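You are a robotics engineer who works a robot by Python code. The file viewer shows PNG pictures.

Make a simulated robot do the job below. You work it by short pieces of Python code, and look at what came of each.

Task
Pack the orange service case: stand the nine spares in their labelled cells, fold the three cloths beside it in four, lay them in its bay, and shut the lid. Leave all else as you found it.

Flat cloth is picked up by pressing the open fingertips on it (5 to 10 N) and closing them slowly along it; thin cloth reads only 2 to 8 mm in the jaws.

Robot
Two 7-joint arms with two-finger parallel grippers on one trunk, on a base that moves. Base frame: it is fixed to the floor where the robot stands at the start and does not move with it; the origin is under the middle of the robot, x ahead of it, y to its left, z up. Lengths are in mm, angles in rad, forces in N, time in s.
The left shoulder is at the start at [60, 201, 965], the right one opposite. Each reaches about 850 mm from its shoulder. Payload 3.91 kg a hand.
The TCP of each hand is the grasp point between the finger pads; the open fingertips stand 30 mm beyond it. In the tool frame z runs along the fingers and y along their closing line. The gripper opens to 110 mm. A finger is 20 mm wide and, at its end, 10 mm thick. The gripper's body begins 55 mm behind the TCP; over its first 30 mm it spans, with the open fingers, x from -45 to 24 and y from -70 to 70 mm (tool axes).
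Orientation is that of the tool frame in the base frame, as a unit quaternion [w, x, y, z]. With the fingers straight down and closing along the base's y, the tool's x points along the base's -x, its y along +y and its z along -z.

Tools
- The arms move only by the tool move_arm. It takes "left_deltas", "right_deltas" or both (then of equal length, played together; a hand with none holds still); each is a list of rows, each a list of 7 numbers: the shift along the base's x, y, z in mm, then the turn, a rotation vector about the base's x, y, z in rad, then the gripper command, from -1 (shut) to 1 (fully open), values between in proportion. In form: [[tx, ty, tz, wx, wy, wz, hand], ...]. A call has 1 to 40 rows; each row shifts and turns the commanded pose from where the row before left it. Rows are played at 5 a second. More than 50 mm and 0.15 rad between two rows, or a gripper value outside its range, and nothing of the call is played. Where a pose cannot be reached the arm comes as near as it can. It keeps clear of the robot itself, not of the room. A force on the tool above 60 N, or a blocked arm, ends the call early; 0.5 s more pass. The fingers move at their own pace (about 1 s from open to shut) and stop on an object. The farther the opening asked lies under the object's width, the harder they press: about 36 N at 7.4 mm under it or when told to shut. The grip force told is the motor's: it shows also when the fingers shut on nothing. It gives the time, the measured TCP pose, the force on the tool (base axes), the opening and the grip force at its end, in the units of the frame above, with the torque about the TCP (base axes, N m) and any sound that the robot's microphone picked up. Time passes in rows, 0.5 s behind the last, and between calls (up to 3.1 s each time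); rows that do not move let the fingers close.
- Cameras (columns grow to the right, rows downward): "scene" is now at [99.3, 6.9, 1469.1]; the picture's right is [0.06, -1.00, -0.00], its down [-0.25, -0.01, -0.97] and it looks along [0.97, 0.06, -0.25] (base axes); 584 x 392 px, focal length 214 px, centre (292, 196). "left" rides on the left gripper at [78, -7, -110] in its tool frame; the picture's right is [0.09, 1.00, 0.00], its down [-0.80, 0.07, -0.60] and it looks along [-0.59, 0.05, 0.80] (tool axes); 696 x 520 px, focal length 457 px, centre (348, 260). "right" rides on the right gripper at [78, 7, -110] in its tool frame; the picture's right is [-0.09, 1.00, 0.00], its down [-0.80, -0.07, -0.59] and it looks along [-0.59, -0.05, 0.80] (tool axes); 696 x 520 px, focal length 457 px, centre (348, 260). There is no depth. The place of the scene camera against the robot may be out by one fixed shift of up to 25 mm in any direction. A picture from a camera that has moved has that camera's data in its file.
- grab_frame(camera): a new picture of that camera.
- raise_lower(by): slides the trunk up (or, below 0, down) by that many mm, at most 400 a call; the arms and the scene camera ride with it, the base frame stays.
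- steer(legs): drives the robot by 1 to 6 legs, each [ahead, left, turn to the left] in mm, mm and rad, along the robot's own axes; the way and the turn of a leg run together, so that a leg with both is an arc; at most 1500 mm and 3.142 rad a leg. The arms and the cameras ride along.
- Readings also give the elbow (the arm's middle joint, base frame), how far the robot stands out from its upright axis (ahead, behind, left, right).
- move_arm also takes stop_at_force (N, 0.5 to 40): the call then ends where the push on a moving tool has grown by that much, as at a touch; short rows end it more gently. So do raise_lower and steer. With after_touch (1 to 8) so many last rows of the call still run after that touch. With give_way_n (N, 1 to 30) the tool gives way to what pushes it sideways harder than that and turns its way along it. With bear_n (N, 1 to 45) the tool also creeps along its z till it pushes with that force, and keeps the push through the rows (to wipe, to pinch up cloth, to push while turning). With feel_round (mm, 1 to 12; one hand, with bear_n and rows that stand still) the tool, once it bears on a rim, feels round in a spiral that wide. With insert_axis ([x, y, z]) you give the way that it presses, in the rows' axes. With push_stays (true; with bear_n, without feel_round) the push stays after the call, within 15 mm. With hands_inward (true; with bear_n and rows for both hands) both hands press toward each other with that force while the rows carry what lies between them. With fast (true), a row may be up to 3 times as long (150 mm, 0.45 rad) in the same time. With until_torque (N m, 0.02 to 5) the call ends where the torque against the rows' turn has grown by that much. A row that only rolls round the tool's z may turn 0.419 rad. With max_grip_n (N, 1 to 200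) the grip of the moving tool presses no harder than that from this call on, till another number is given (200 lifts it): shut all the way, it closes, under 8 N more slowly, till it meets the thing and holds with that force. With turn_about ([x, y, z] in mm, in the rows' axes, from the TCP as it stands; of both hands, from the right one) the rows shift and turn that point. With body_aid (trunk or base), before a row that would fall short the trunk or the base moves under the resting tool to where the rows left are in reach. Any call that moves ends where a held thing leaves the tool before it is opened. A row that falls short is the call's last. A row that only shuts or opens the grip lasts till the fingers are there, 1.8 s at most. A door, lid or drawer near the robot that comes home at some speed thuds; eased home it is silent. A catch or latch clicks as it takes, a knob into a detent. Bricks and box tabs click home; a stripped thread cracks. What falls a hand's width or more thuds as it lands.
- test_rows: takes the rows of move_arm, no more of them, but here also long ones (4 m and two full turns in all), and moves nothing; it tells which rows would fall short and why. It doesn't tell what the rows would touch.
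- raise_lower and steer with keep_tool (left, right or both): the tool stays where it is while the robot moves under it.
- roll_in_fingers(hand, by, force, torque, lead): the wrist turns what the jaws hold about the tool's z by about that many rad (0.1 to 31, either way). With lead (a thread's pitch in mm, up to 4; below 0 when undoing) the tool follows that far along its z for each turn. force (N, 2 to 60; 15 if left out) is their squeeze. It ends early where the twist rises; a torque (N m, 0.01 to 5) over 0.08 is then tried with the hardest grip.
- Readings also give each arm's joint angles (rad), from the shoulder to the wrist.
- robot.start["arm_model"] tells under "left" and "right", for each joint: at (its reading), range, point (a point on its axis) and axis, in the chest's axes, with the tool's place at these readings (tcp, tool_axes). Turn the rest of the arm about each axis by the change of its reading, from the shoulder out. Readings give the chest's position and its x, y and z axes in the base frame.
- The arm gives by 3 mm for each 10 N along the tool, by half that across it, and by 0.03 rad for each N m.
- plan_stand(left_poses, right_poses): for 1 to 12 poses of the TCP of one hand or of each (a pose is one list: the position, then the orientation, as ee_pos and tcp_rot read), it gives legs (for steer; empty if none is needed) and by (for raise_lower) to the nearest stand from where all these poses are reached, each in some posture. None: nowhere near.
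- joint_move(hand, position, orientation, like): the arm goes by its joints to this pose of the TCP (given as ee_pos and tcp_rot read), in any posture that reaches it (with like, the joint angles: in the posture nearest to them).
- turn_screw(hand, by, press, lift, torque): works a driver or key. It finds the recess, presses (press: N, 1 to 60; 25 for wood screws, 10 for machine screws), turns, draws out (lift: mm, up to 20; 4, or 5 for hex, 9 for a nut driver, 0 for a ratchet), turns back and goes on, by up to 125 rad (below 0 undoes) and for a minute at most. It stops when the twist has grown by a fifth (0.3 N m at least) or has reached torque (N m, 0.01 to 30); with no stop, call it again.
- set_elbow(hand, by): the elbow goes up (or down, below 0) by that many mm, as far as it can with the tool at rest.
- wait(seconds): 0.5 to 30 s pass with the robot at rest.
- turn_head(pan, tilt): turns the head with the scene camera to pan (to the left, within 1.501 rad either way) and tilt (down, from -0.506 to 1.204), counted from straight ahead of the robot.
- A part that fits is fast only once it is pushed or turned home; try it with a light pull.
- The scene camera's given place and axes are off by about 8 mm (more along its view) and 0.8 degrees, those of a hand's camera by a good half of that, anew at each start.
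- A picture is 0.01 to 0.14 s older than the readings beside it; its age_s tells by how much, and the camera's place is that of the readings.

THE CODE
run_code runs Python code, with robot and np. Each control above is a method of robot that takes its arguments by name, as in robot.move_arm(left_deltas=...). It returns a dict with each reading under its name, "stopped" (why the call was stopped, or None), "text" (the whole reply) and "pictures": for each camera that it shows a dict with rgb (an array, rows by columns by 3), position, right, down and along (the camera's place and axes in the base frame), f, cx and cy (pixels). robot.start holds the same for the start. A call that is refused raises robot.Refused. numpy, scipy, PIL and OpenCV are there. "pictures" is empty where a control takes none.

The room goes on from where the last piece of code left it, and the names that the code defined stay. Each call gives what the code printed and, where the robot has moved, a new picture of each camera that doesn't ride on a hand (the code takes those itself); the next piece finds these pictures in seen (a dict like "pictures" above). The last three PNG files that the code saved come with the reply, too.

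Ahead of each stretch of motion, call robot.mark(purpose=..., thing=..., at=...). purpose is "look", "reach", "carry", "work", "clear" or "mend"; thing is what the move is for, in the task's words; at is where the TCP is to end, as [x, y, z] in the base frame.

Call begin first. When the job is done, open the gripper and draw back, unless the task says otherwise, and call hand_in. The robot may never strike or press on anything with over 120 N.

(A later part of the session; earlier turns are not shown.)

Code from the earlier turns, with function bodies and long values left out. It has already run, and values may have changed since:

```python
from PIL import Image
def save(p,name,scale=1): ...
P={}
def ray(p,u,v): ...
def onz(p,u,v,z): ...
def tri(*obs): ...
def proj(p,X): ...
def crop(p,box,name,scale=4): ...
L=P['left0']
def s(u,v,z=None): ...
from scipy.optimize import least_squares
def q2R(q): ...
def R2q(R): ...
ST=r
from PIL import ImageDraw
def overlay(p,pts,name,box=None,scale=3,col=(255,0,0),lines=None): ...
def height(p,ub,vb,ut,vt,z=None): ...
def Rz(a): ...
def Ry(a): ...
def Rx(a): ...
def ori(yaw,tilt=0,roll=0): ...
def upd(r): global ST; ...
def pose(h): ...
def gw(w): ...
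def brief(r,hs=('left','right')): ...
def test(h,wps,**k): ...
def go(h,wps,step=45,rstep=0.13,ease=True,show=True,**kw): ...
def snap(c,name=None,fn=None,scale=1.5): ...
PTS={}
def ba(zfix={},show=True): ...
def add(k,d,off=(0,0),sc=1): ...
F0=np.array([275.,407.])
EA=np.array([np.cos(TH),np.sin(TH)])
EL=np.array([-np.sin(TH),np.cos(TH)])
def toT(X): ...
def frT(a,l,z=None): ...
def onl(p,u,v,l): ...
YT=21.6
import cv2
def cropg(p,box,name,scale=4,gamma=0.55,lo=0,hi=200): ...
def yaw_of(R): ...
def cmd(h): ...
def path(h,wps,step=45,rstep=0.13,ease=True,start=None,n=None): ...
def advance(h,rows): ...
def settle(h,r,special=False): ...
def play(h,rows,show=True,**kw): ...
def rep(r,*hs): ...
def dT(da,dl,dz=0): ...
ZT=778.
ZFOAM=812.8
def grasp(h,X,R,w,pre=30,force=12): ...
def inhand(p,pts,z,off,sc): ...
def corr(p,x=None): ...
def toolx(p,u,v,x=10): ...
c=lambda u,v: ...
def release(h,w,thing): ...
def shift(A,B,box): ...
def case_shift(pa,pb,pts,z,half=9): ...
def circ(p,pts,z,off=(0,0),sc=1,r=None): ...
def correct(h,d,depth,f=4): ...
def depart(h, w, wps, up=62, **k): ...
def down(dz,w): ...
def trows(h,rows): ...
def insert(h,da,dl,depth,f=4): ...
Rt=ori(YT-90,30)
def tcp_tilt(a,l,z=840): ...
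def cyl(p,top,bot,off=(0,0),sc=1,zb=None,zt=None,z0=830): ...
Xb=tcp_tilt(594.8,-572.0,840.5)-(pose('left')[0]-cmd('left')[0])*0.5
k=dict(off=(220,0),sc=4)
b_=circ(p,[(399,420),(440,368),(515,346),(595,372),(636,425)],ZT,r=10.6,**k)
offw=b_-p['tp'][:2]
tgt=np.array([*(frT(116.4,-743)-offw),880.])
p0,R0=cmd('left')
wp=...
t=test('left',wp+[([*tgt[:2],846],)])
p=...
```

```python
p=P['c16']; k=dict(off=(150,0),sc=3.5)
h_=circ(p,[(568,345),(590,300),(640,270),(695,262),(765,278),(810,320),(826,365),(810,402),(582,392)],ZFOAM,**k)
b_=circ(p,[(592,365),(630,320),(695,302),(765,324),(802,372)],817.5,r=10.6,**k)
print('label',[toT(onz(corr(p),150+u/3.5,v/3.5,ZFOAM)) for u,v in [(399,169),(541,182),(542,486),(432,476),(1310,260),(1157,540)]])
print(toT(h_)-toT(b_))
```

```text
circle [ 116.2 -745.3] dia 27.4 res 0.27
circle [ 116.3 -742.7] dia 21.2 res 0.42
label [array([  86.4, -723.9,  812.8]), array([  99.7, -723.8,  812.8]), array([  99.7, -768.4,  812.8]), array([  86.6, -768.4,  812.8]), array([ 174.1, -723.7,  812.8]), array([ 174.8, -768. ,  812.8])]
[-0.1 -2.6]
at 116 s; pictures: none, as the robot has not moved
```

```python
r=insert('left',-0.1,-2.6,37,f=3)
p=snap('left','c17'); cropg(p,(200,0,560,330),'a.png',3,0.7,5,170)
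```

```text
left t 118.5 T [ 116.6 -735.8  846.5] err [0. 0. 0.] rot [0. 0. 0.] yawT -90.0 F [-0.4, -0.7, 0.1] w 21.1 g 10.1 stopped stopped in row 10 (left hand): the force on the tool changed by as much as was asked; the commanded pose now lies on the row's line, as far along as the tool got
  >> stopped in row 10 (left hand): the force on the tool changed by as much as was asked; the commanded pose now lies on the row's line, as far along as the tool got
at 118 s; pictures: scene, a.png
```

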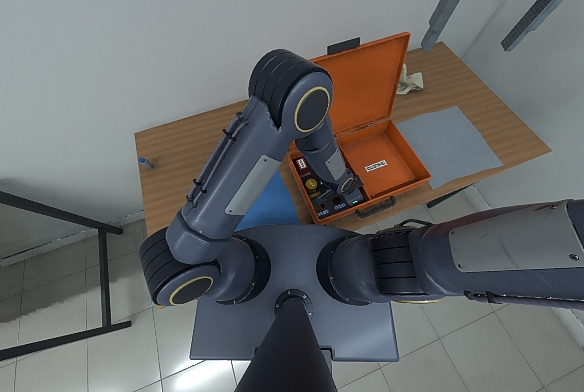

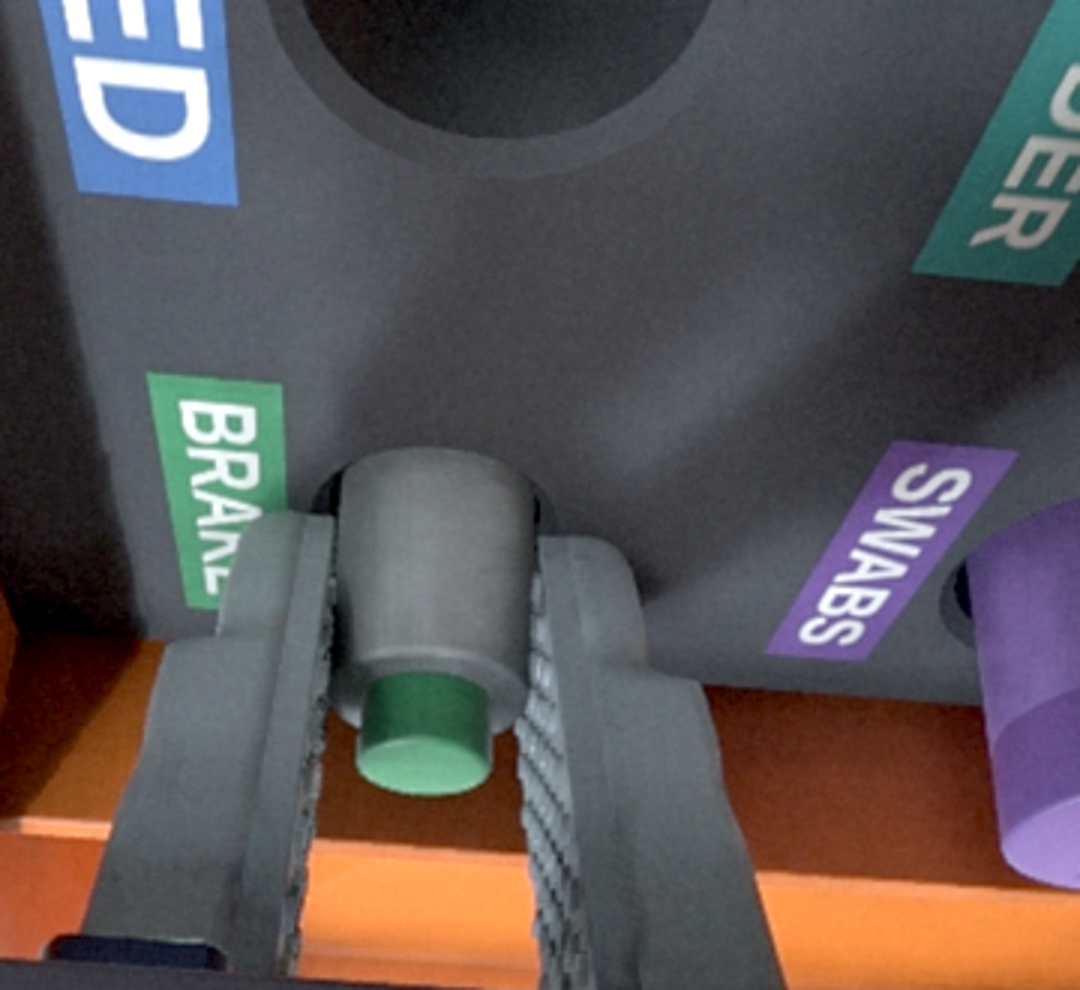

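```python
release('left',32,"BRAKE tube")
Xf=tcp_tilt(530.8,-640.2,840.5)+[0.5,1.0,0]
robot.mark(purpose="reach",thing="FEED tube behind the lid",at=Xf.round().tolist())
wp=[(frT(125,-670,935),None,36),(frT(260,-460,945),None,48),(frT(470,-430,925),None,50),(frT(533,-520,895),),(Xf-Rt[:,2]*45,)]
rows=depart('left',32,wp)+[[*(Rt[:,2]*45*f),0,0,0,gw(50)] for f in(.5,.33,.17)]
t=trows('left',rows); print(len(rows),t)
if 'every row' in t:
    r=play('left',rows); print(toT(r['left_elbow']))
    p=snap('left','f2_h'); cropg(p,(220,0,480,310),'a.png',4,0.9,10,170)
```

```text
23 every row is in reach
left t 124.8 T [ 531.7 -630.1  839.8] err [ 0.3 -0.6 -0.7] rot [-0.2 -0.   0.1] yawT -89.9 F [-0.2, -0.7, -0.2] w 49.3 g 0.0 stopped None
[ 351.5 -315.6 1162.9]
at 125 s; pictures: scene, a.png
```

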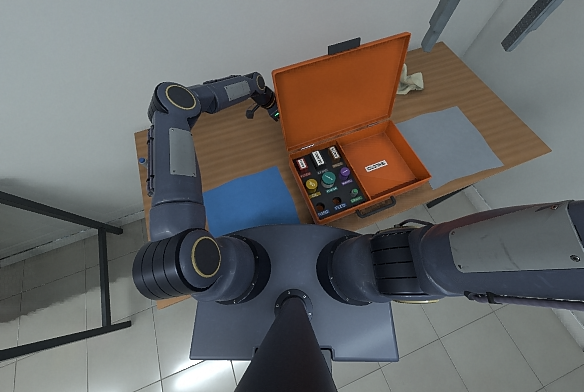

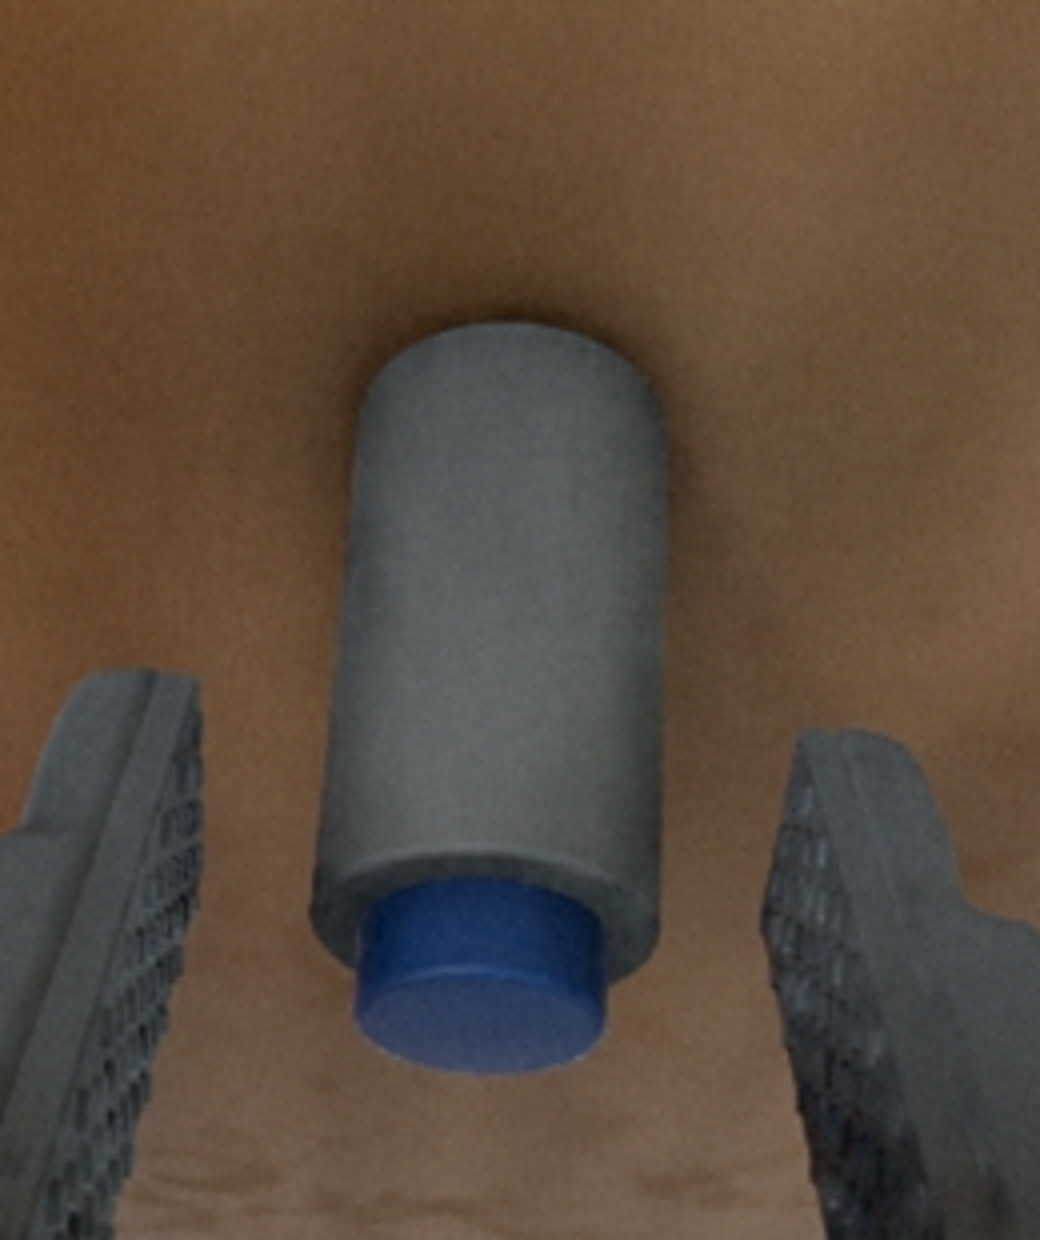

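```python
r=play('left',[[0,0,0,0,0,0,-1]],max_grip_n=12)
p=snap('left','f2_g'); cropg(p,(220,0,480,310),'b.png',3,0.9,10,170)
k=dict(off=(220,0),sc=4)
b_=circ(P['f2_h'],[(362,410),(410,350),(515,321),(615,352),(665,420)],ZT,r=13.5,**k)
dl=(b_-P['f2_h']['tp'][:2])@EL; print(dl)
tgt=frT(116.3,-679.6-dl,879.0)
robot.mark(purpose="carry",thing="FEED tube",at=[*tgt[:2],846])
p0,R0=cmd('left')
wp=[(p0+[0,0,25],),(frT(533,-570,885),),(frT(530,-500,905),),(frT(460,-425,930),),(frT(260,-455,945),),(frT(130,-600,940),),(frT(117,-655,928),),([*tgt[:2],908],),(tgt,)]
t=test('left',wp+[([*tgt[:2],846],)]); print(t)
if 'every row' in t and 24<r['left_gripper_width']<30:
    r=go('left',wp,step=42)
    p=snap('left','c18'); cropg(p,(150,0,570,330),'a.png',3.5,0.7,5,170)
```

```text
left t 127.3 T [ 531.9 -630.5  840.2] err [ 0.6 -0.9 -0.3] rot [-0.1  0.1  0.1] yawT -90.0 F [0.0, -0.5, 0.2] w 27.0 g 10.1 stopped None
circle [ 531.2 -639.4] dia 27.0 res 0.4
-9.368773432498418
every row is in reach
left t 132.3 T [ 116.7 -671.1  878.7] err [ 0.6 -0.6 -0.3] rot [ 0.   0.1 -0.3] yawT -90.3 F [-0.6, -0.5, -0.4] w 27.0 g 9.6 stopped None
at 132 s; pictures: scene, b.png, a.png
```

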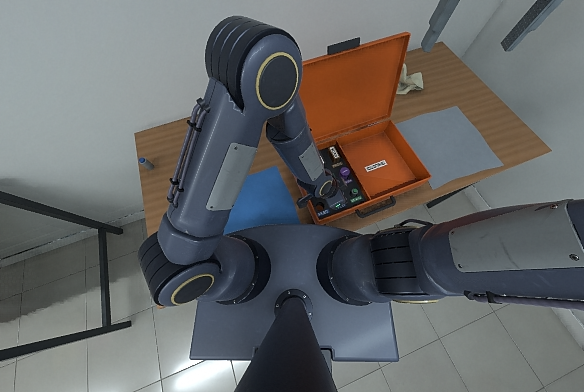

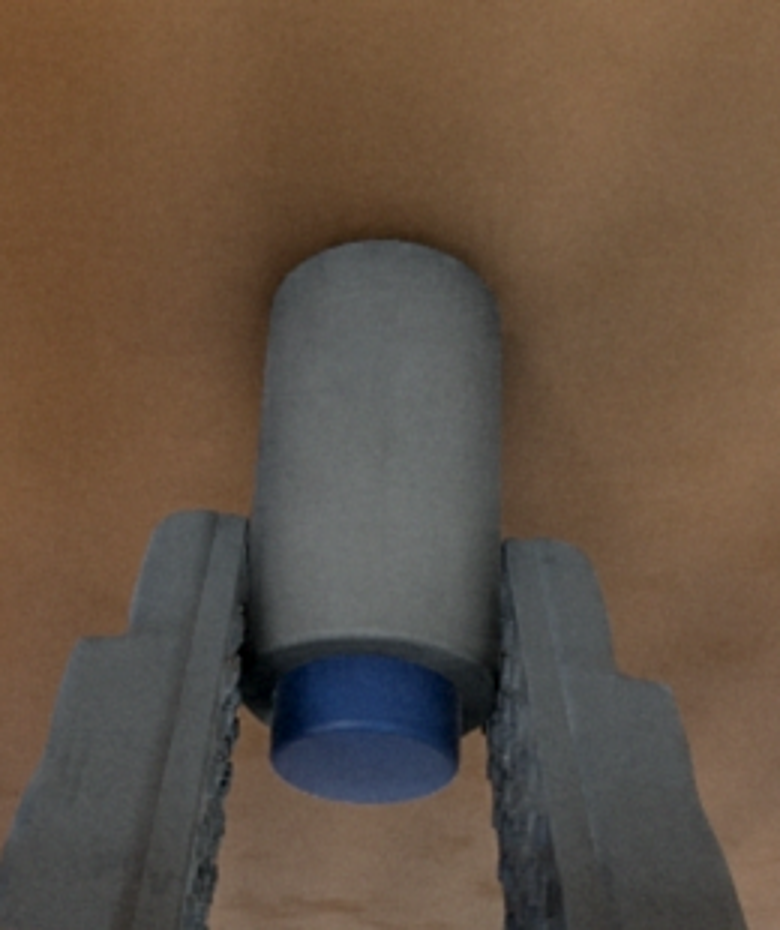

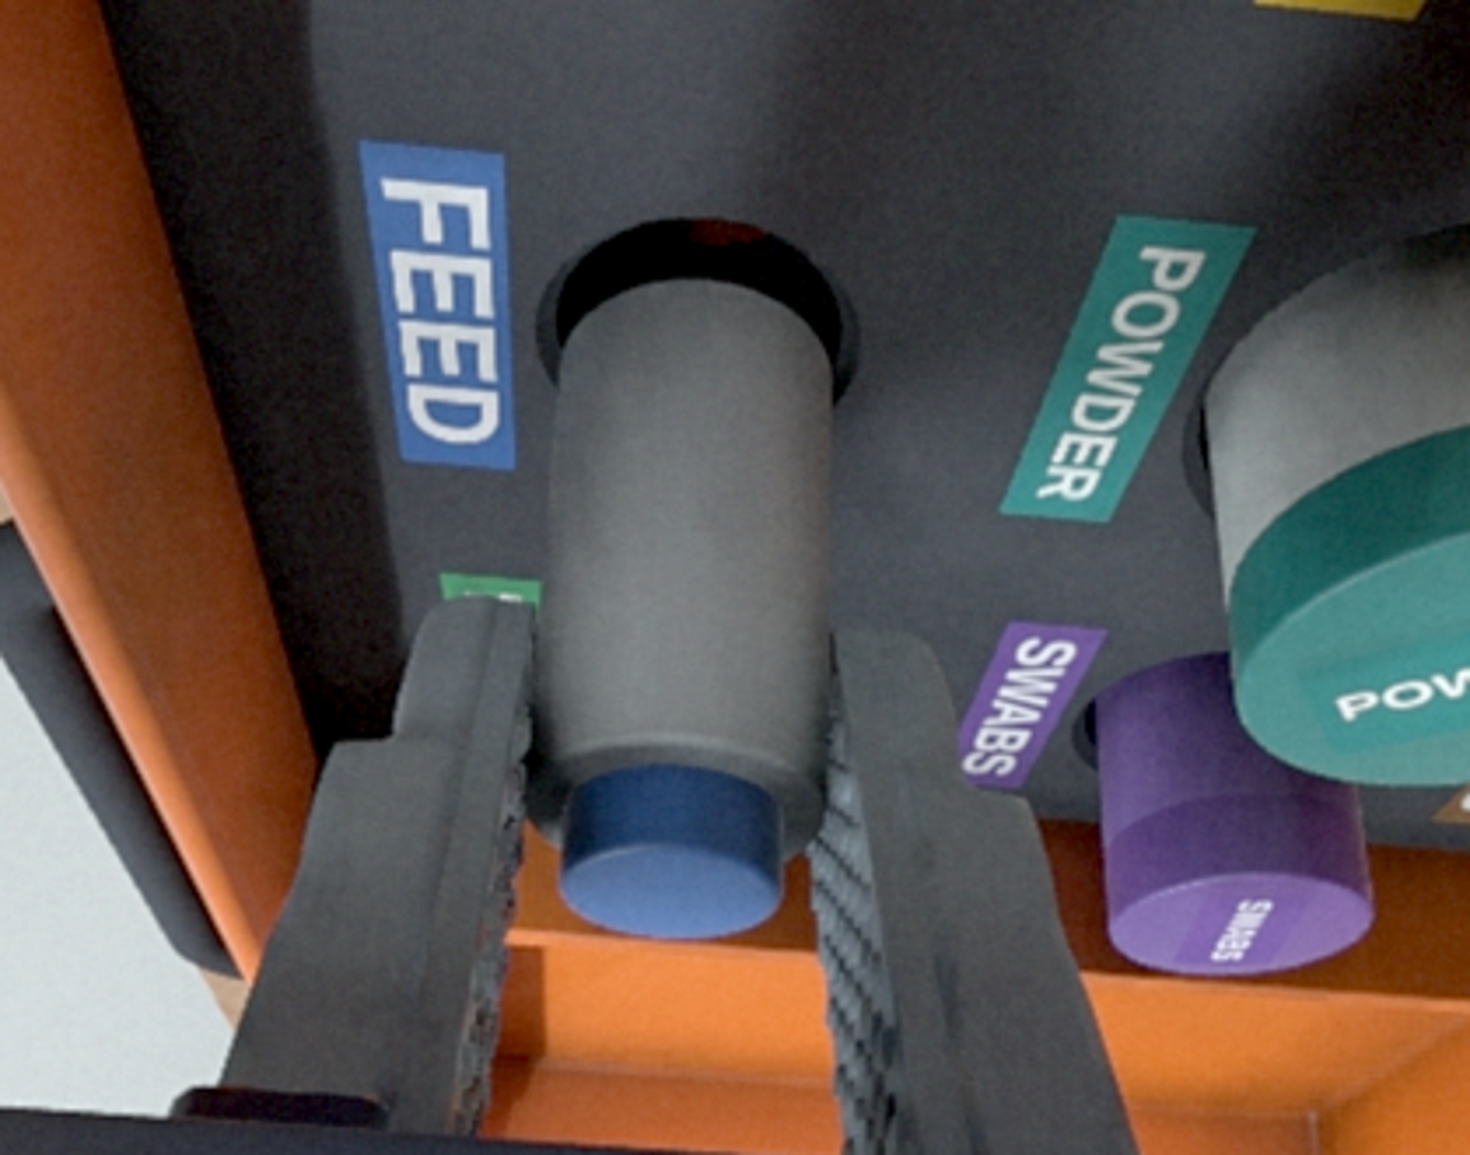

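```python
p=P['c18']; k=dict(off=(150,0),sc=3.5)
h_=circ(p,[(537,330),(560,272),(625,228),(700,215),(780,232),(838,280),(860,345),(840,395),(553,380)],ZFOAM,**k)
b_=circ(p,[(560,365),(605,305),(695,279),(785,306),(830,365)],816.5,r=13.5,**k)
d=toT(h_)-toT(b_); print(d)
assert np.abs(d).max()<3.5
r=insert('left',d[0],d[1],36,f=3)
p=snap('left','c19'); cropg(p,(200,0,560,330),'a.png',3,0.7,5,170)
```

```text
circle [ 116.2 -679.5] dia 33.6 res 0.25
circle [ 116.2 -680.3] dia 27.0 res 0.67
[0.  0.8]
left t 135.1 T [ 116.5 -670.   846.6] err [0. 0. 0.] rot [0. 0. 0.] yawT -90.3 F [0.0, -0.7, 0.1] w 27.0 g 9.1 stopped stopped in row 10 (left hand): the force on the tool changed by as much as was asked; the commanded pose now lies on the row's line, as far along as the tool got
  >> stopped in row 10 (left hand): the force on the tool changed by as much as was asked; the commanded pose now lies on the row's line, as far along as the tool got
at 135 s; pictures: scene, a.png
```

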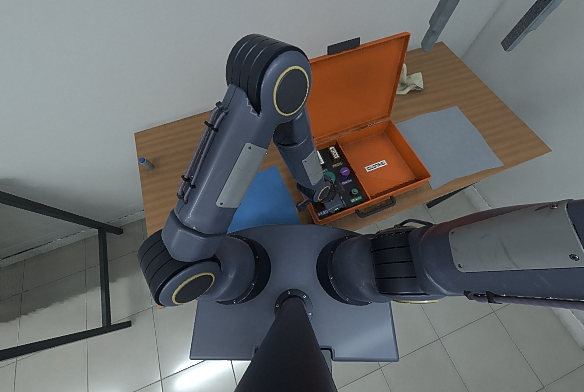

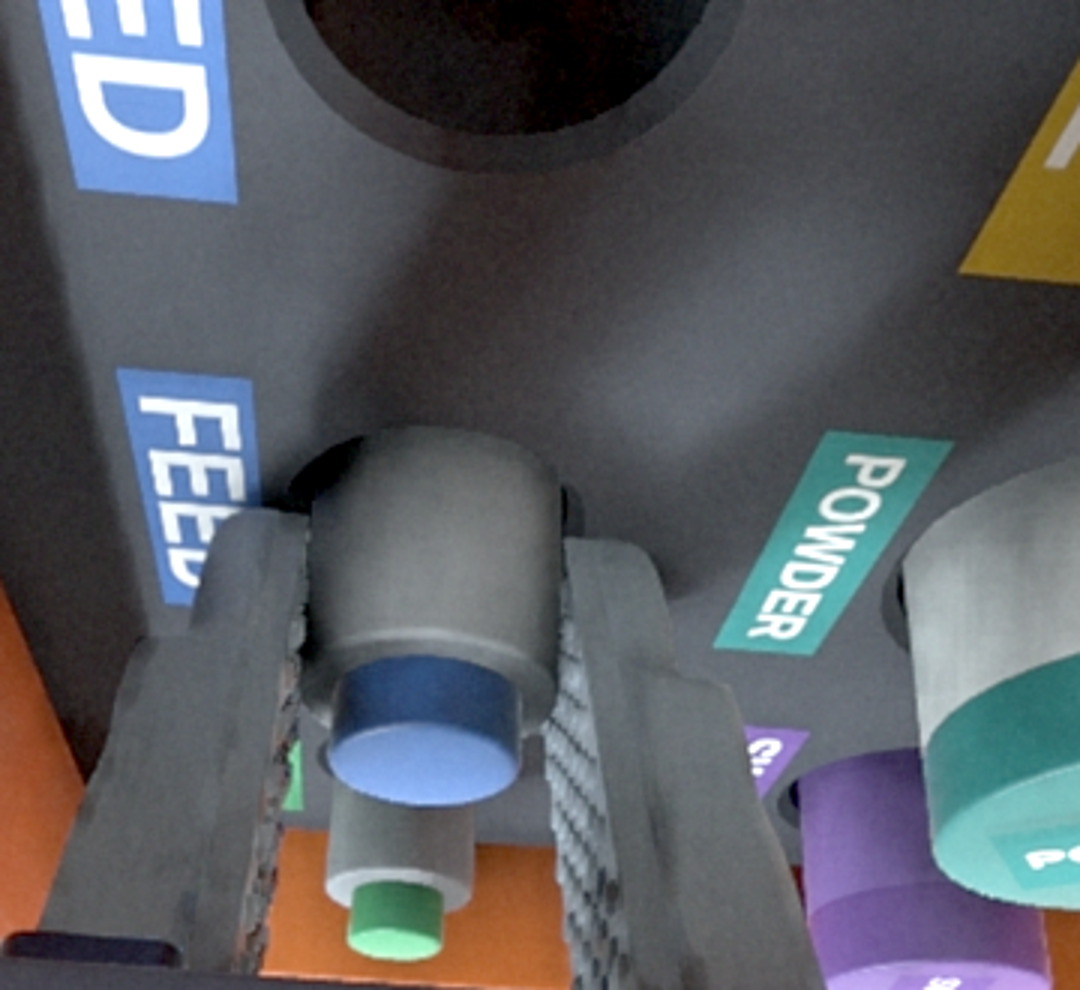

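```python
release('left',38,"FEED tube")
X=frT(535,-50,839.5)
robot.mark(purpose="reach",thing="second FEED tube",at=X.round().tolist())
Rv=ori(YT-90)
wp=[(frT(150,-600,935),ori(YT-90,25),42),(frT(330,-380,945),ori(YT-85,8),50),(frT(480,-130,930),ori(YT-80,0),50),([*X[:2],905],ori(YT-80),50)]
rows=depart('left',38,wp); t=trows('left',rows+down(65,50)); print(len(rows),t)
if 'every row' in t:
    r=play('left',rows)
    p=snap('left','f1_h'); cropg(p,(240,0,460,240),'a.png',5,0.9,10,200)
```

```text
20 every row is in reach
left t 141.0 T [535.8 -50.4 904.8] err [ 0.9 -0.1 -0.2] rot [-0.  -0.3  0.2] yawT -79.8 F [-0.5, -0.3, 0.1] w 51.0 g 0.1 stopped None
at 141 s; pictures: scene, a.png
```

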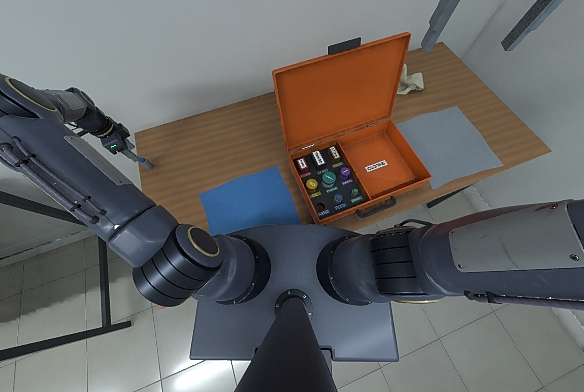

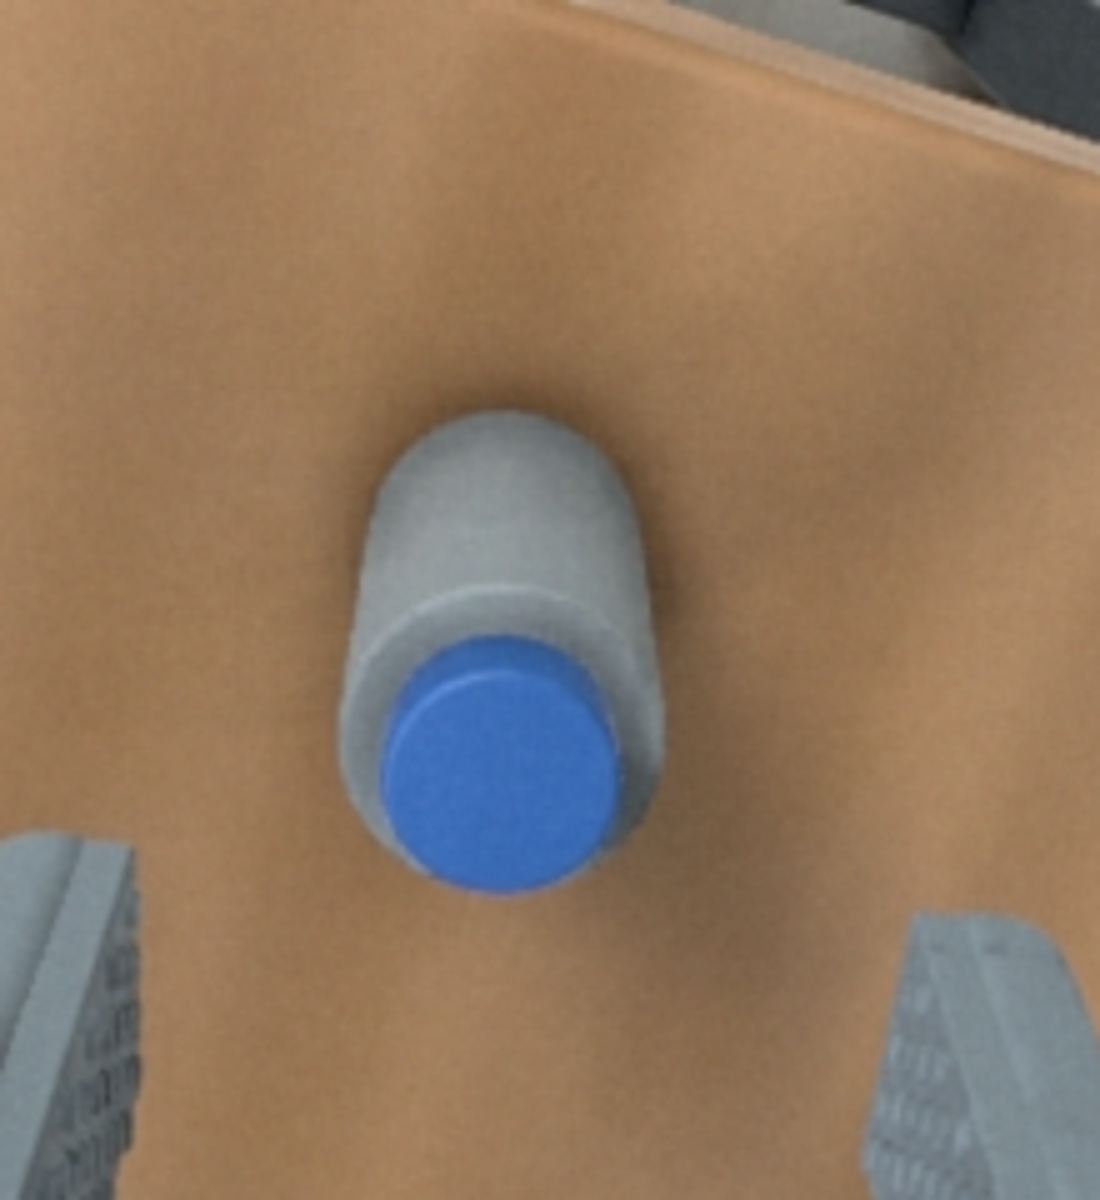

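```python
k=dict(off=(240,0),sc=5)
x=cyl(P['f1_h'],[(339,735),(365,655),(425,605),(505,585),(590,610),(645,670),(666,745),(630,835),(385,840)],[(380,490),(430,432),(505,408),(585,438),(630,495)],**k)
t_=circ(P['f1_h'],[(382,785),(415,705),(500,670),(590,710),(621,790),(585,865),(500,895),(415,860)],838,**k)
X=np.array([*((x[:2]+t_)/2),839.7])-(pose('left')[0]-cmd('left')[0])*0.5
r=grasp('left',X,ori(YT-80),46,force=12)
p=snap('left','f1_g'); cropg(p,(220,20,480,330),'b.png',3,0.9,10,200)
offw=(x[:2]+t_)/2-pose('left')[0][:2]; off=pose('left')[1].T@np.array([*offw,0]); print(off)
Rg=ori(YT-88); tgt=frT(116.3,-611.2,879)-Rg@np.array([off[0],0,0])
robot.mark(purpose="carry",thing="second FEED tube",at=[*tgt[:2],846])
p0,R0=cmd('left')
wp=[(p0+[0,0,45],),(frT(495,-105,925),),(frT(200,-490,940),Rg),(frT(122,-590,932),),([*tgt[:2],910],),(tgt,)]
t=test('left',wp+[([*tgt[:2],846],)]); print(t)
if 'every row' in t and 24<r['left_gripper_width']<30:
    r=go('left',wp)
    p=snap('left','c20'); cropg(p,(150,0,570,330),'a.png',3.5,0.7,5,170)
```

```text
centre [790.9 556.4] [534.7 -51. ] dia 27.5 top 828.8 res 0.25
circle [534.6 -50.7] dia 19.5 res 0.1
left t 144.5 T [535.  -50.9 839.7] err [ 0.8  0.1 -0.1] rot [-0.1 -0.5  0.2] yawT -79.8 F [-0.8, 0.2, 0.6] w 27.0 g 10.6 stopped None
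[ 0.11730008 -0.40154229 -0.00296908]
every row is in reach
left t 149.5 T [ 117.1 -611.1  879.4] err [0.6 0.5 0.4] rot [ 0.1 -0.3  0.1] yawT -87.9 F [-0.4, -0.4, -0.1] w 27.0 g 10.1 stopped None
at 150 s; pictures: scene, b.png, a.png
```

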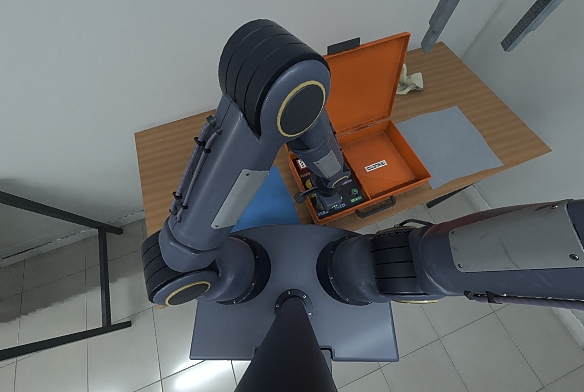

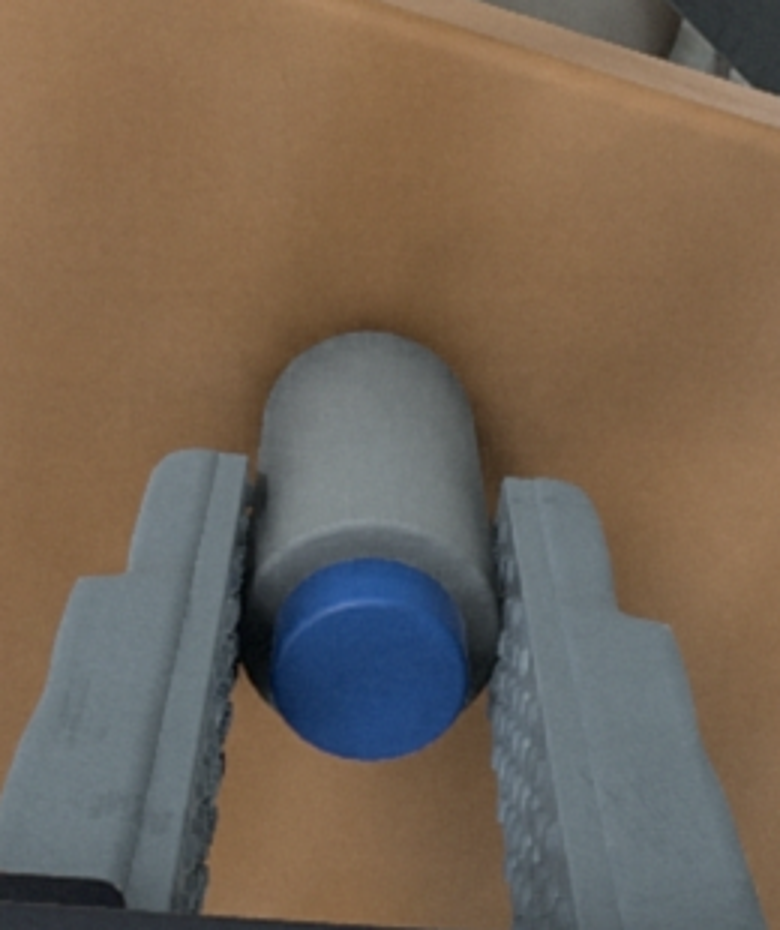

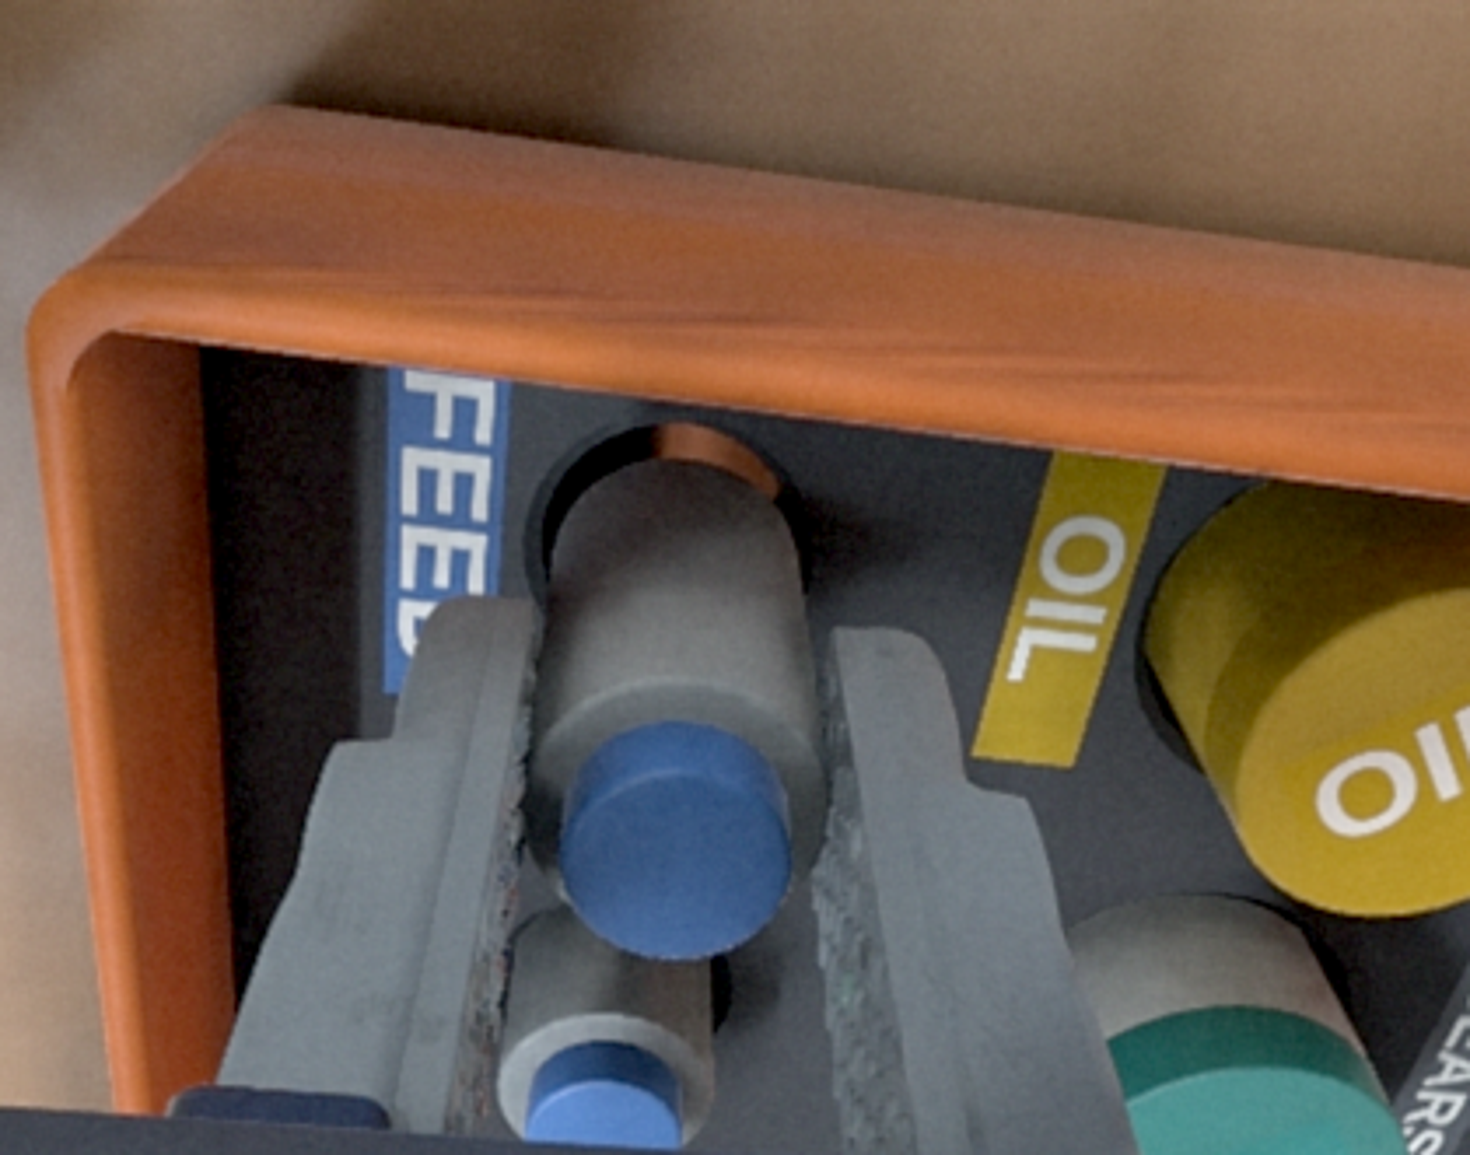

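```python
p=P['c20']; k=dict(off=(150,0),sc=3.5)
h_=circ(p,[(525,545),(545,480),(600,432),(670,413),(745,432),(795,485),(812,550),(537,605)],ZFOAM,**k)
h2=circ(p,[(541,540),(560,482),(610,438),(672,422),(740,440),(783,490)],ZFOAM-1.5,r=14.7,**k)
b_=circ(p,[(552,545),(595,483),(672,459),(750,485),(793,550)],817.7,r=13.5,**k)
d=toT(h_)-toT(b_); print(d)
assert np.abs(d).max()<3.5
r=insert('left',d[0],d[1],37,f=3)
p=snap('left','c21'); cropg(p,(200,0,560,330),'a.png',3,0.7,5,170)
```

```text
circle [ 116.4 -611.9] dia 33.6 res 0.24
circle [ 116.3 -611.2] dia 29.4 res 0.32
circle [ 116.7 -611.6] dia 27.0 res 0.48
[-0.3 -0.3]
left t 151.2 T [ 116.9 -611.2  872.6] err [0. 0. 0.] rot [0. 0. 0.] yawT -87.9 F [-0.4, -0.3, -0.5] w 27.0 g 10.2 stopped stopped in row 6 (left hand): the force on the tool changed by as much as was asked; the commanded pose now lies on the row's line, as far along as the tool got
  >> stopped in row 6 (left hand): the force on the tool changed by as much as was asked; the commanded pose now lies on the row's line, as far along as the tool got
at 151 s; pictures: scene, a.png
```

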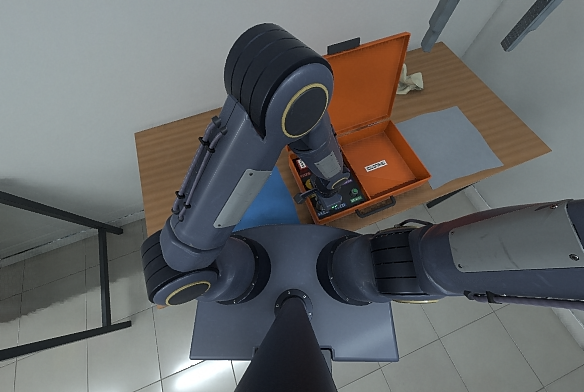

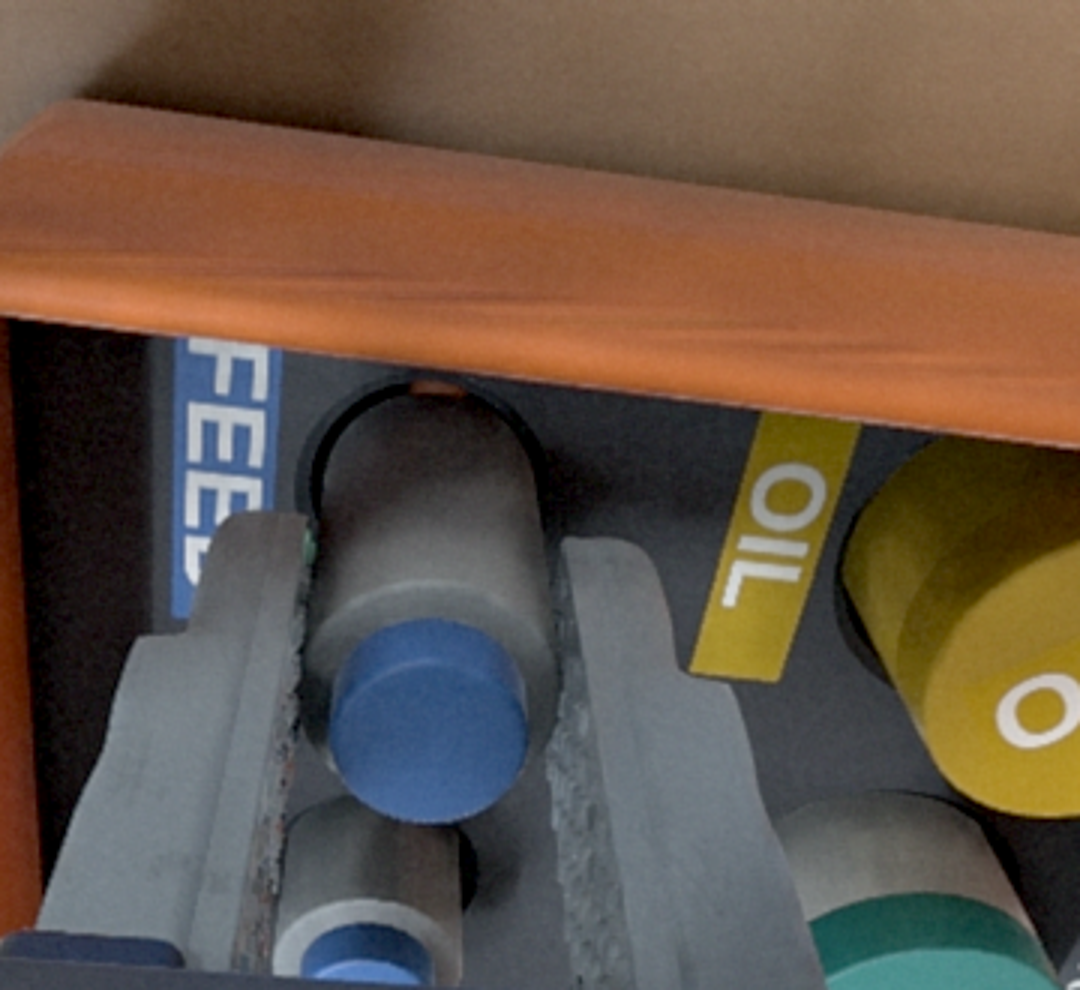

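```python
p=P['c21']; k=dict(off=(200,0),sc=3)
h2=circ(p,[(309,485),(325,437),(370,396),(430,380),(490,398),(530,445)],ZFOAM-2,r=14.7,**k)
b_=circ(p,[(323,475),(360,418),(428,394),(495,418),(532,470)],810.9,r=13.5,**k)
print(toT(h2)-toT(b_))
r=play('left',[[*dT(-0.4,0.5,0.8),0,0,0,-1],[*dT(-0.3,0.5,0),0,0,0,-1],[0,0,-2.5,0,0,0,-1]]+[[0,0,-5,0,0,0,-1]]*6,stop_at_force=4)
p=snap('left','c22'); cropg(p,(200,0,560,330),'a.png',3,0.7,5,170)
```

```text
circle [ 116.3 -611.3] dia 29.4 res 0.64
circle [ 116.8 -611.8] dia 27.0 res 0.6
[-0.5  0.5]
left t 153.7 T [ 116.1 -609.9  845.9] err [0. 0. 0.] rot [0. 0. 0.] yawT -87.9 F [0.1, -0.7, -0.5] w 27.0 g 10.5 stopped stopped in row 9 (left hand): the force on the tool changed by as much as was asked; the commanded pose now lies on the row's line, as far along as the tool got
  >> stopped in row 9 (left hand): the force on the tool changed by as much as was asked; the commanded pose now lies on the row's line, as far along as the tool got
at 154 s; pictures: scene, a.png
```

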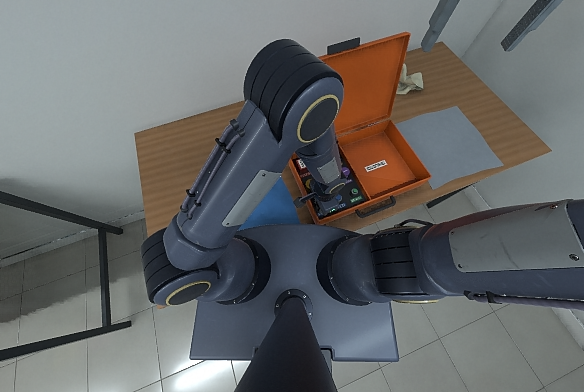

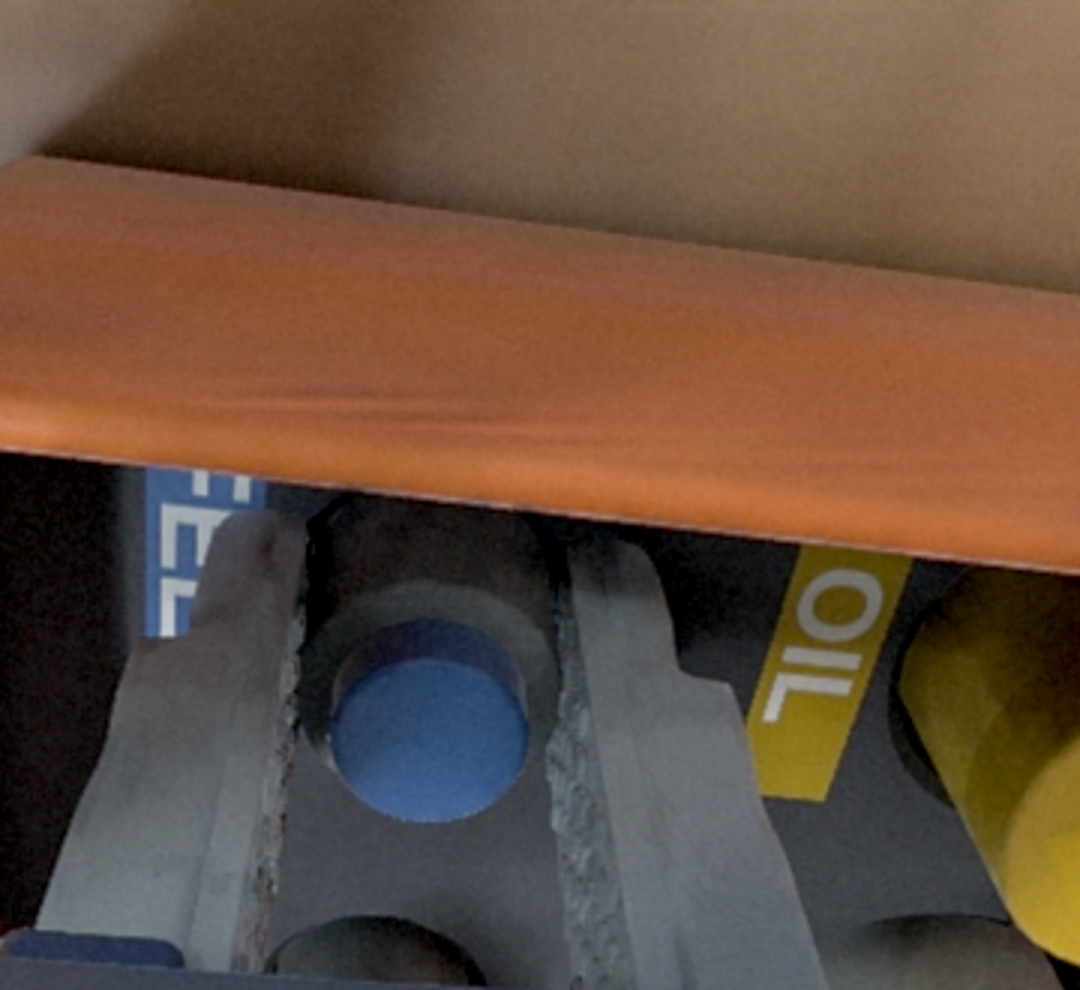

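```python
print(ST['stands out'],ST['left_elbow'],ST['robot x, y, heading'],toT(ST['robot x, y, heading'][:2]))
s1=corr(P['s1']);s2=corr(P['s2']);s3=corr(P['s3']);s4=corr(P['s4'])
print('left leg foot',toT(onz(s1,553/2.5,897/2.5,0)),'right leg foot',toT(onz(s1,1098/2.5,658/2.5,0)),toT(onz(s2,1088/2.5,392/2.5,0)),toT(onz(s4,1072/2.5,517/2.5,0)))
print('left leg top',toT(onz(s2,437/2.5,481/2.5,750)),toT(onz(s2,470/2.5,470/2.5,750)))
print('right wall foot',toT(onz(s1,1290/2.5,728/2.5,0)),toT(onz(s2,1310/2.5,510/2.5,0)),toT(onz(s4,1380/2.5,775/2.5,0)))
print('table FR,BR',toT(onz(s4,1379/2.5,377/2.5,ZT)),toT(onz(s4,1103/2.5,104/2.5,ZT)))
r4=corr(P['r4'])
print('grey',[toT(onz(r4,u/1.5,v/1.5,ZT)) for u,v in [(218,19),(396,314)]],[toT(onz(s4,u/2.5,v/2.5,ZT)) for u,v in [(1082,474),(1259,412),(1143,266)]])
print('blue',toT(PTS['blFL']),toT(PTS['blFR']),toT(PTS['blBR']),toT(onz(corr(P['l4']),605/1.5,96/1.5,ZT)))
print('heap',[toT(onz(s4,u/2.5,v/2.5,ZT)) for u,v in [(1003,238),(1057,224),(1052,190),(1015,170)]])
def topview(p,a0,a1,l0,l1,z=None,res=1.0):
    # picture of the table's plane: up is ahead, left is left
    z=ZT if z is None else z; pc=corr(p)
    A,Lg=np.meshgrid(np.arange(a1,a0,-res),np.arange(l1,l0,-res),indexing='ij')
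    X=np.stack([F0[0]+A*EA[0]+Lg*EL[0],F0[1]+A*EA[1]+Lg*EL[1],np.full_like(A,z,dtype=float)],-1)-pc['position']
    d=X@pc['along']; u=pc['cx']+pc['f']*(X@pc['right'])/d-.5; v=pc['cy']+pc['f']*(X@pc['down'])/d-.5
    u[d<=0]=-9
    return cv2.remap(np.asarray(p['rgb']).astype(np.uint8),u.astype(np.float32),v.astype(np.float32),cv2.INTER_CUBIC)
def showtop(p,a0,a1,l0,l1,fn,z=None,res=0.5,grid=50,gain=1.0,marks=()):
    im=Image.fromarray(np.clip(topview(p,a0,a1,l0,l1,z,res)*float(gain),0,255).astype(np.uint8)); d=ImageDraw.Draw(im)
    for a in range(int(np.ceil(a0/grid))*grid,int(a1)+1,grid):
        y=(a1-a)/res; d.text((2,y-5),str(a),fill=(255,255,0))
        for l in range(int(np.ceil(l0/grid))*grid,int(l1)+1,grid):
            x=(l1-l)/res; d.line([x-4,y,x+4,y],fill=(255,255,0)); d.line([x,y-4,x,y+4],fill=(255,255,0))
    for l in range(int(np.ceil(l0/grid))*grid,int(l1)+1,grid): d.text(((l1-l)/res-12,2),str(l),fill=(255,255,0))
    for a,l in marks: x,y=(l1-l)/res,(a1-a)/res; d.ellipse([x-4,y-4,x+4,y+4],outline=(255,0,0),width=2)
    im.save(fn)
showtop(L,-20,400,-580,-160,'a.png',res=0.45)
showtop(P['s4'],-20,760,-1650,-950,'b.png',res=0.7)
```

```text
[400.0, 290.0, 300.0, 330.0] [557.0, -28.0, 1347.0] [329.5, -26.4, -0.003] [-108.9 -423. ]
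left leg foot [ 35.4 -36.9   0. ] right leg foot [   26.6 -1572.1     0. ] [   32.5 -1575.3     0. ] [   29.7 -1576.      0. ]
left leg top [ 5.0e-01 -3.6e+01  7.5e+02] [ 1.00e-01 -7.75e+01  7.50e+02]
right wall foot [ -305.3 -1866.3     0. ] [ -497.4 -1906.5     0. ] [ -841.4 -1893.8     0. ]
table FR,BR [   -7.7 -1613.2   778. ] [  735.9 -1606.7   778. ]
grey [array([   29.9, -1045.2,   778. ]), array([  353.7, -1068. ,   778. ])] [array([   26.8, -1051.7,   778. ]), array([   13. , -1381.9,   778. ]), array([  334.4, -1401.9,   778. ])]
blue [  19.9 -206.5  778. ] [  28.9 -528.5  777.9] [ 352.  -526.8  778.1] [ 343.4 -203.9  778. ]
heap [array([  488.3, -1201.7,   778. ]), array([  480.5, -1316.1,   778. ]), array([  560.1, -1358.9,   778. ]), array([  634.9, -1322.3,   778. ])]
at 154 s; pictures: a.png, b.png
```

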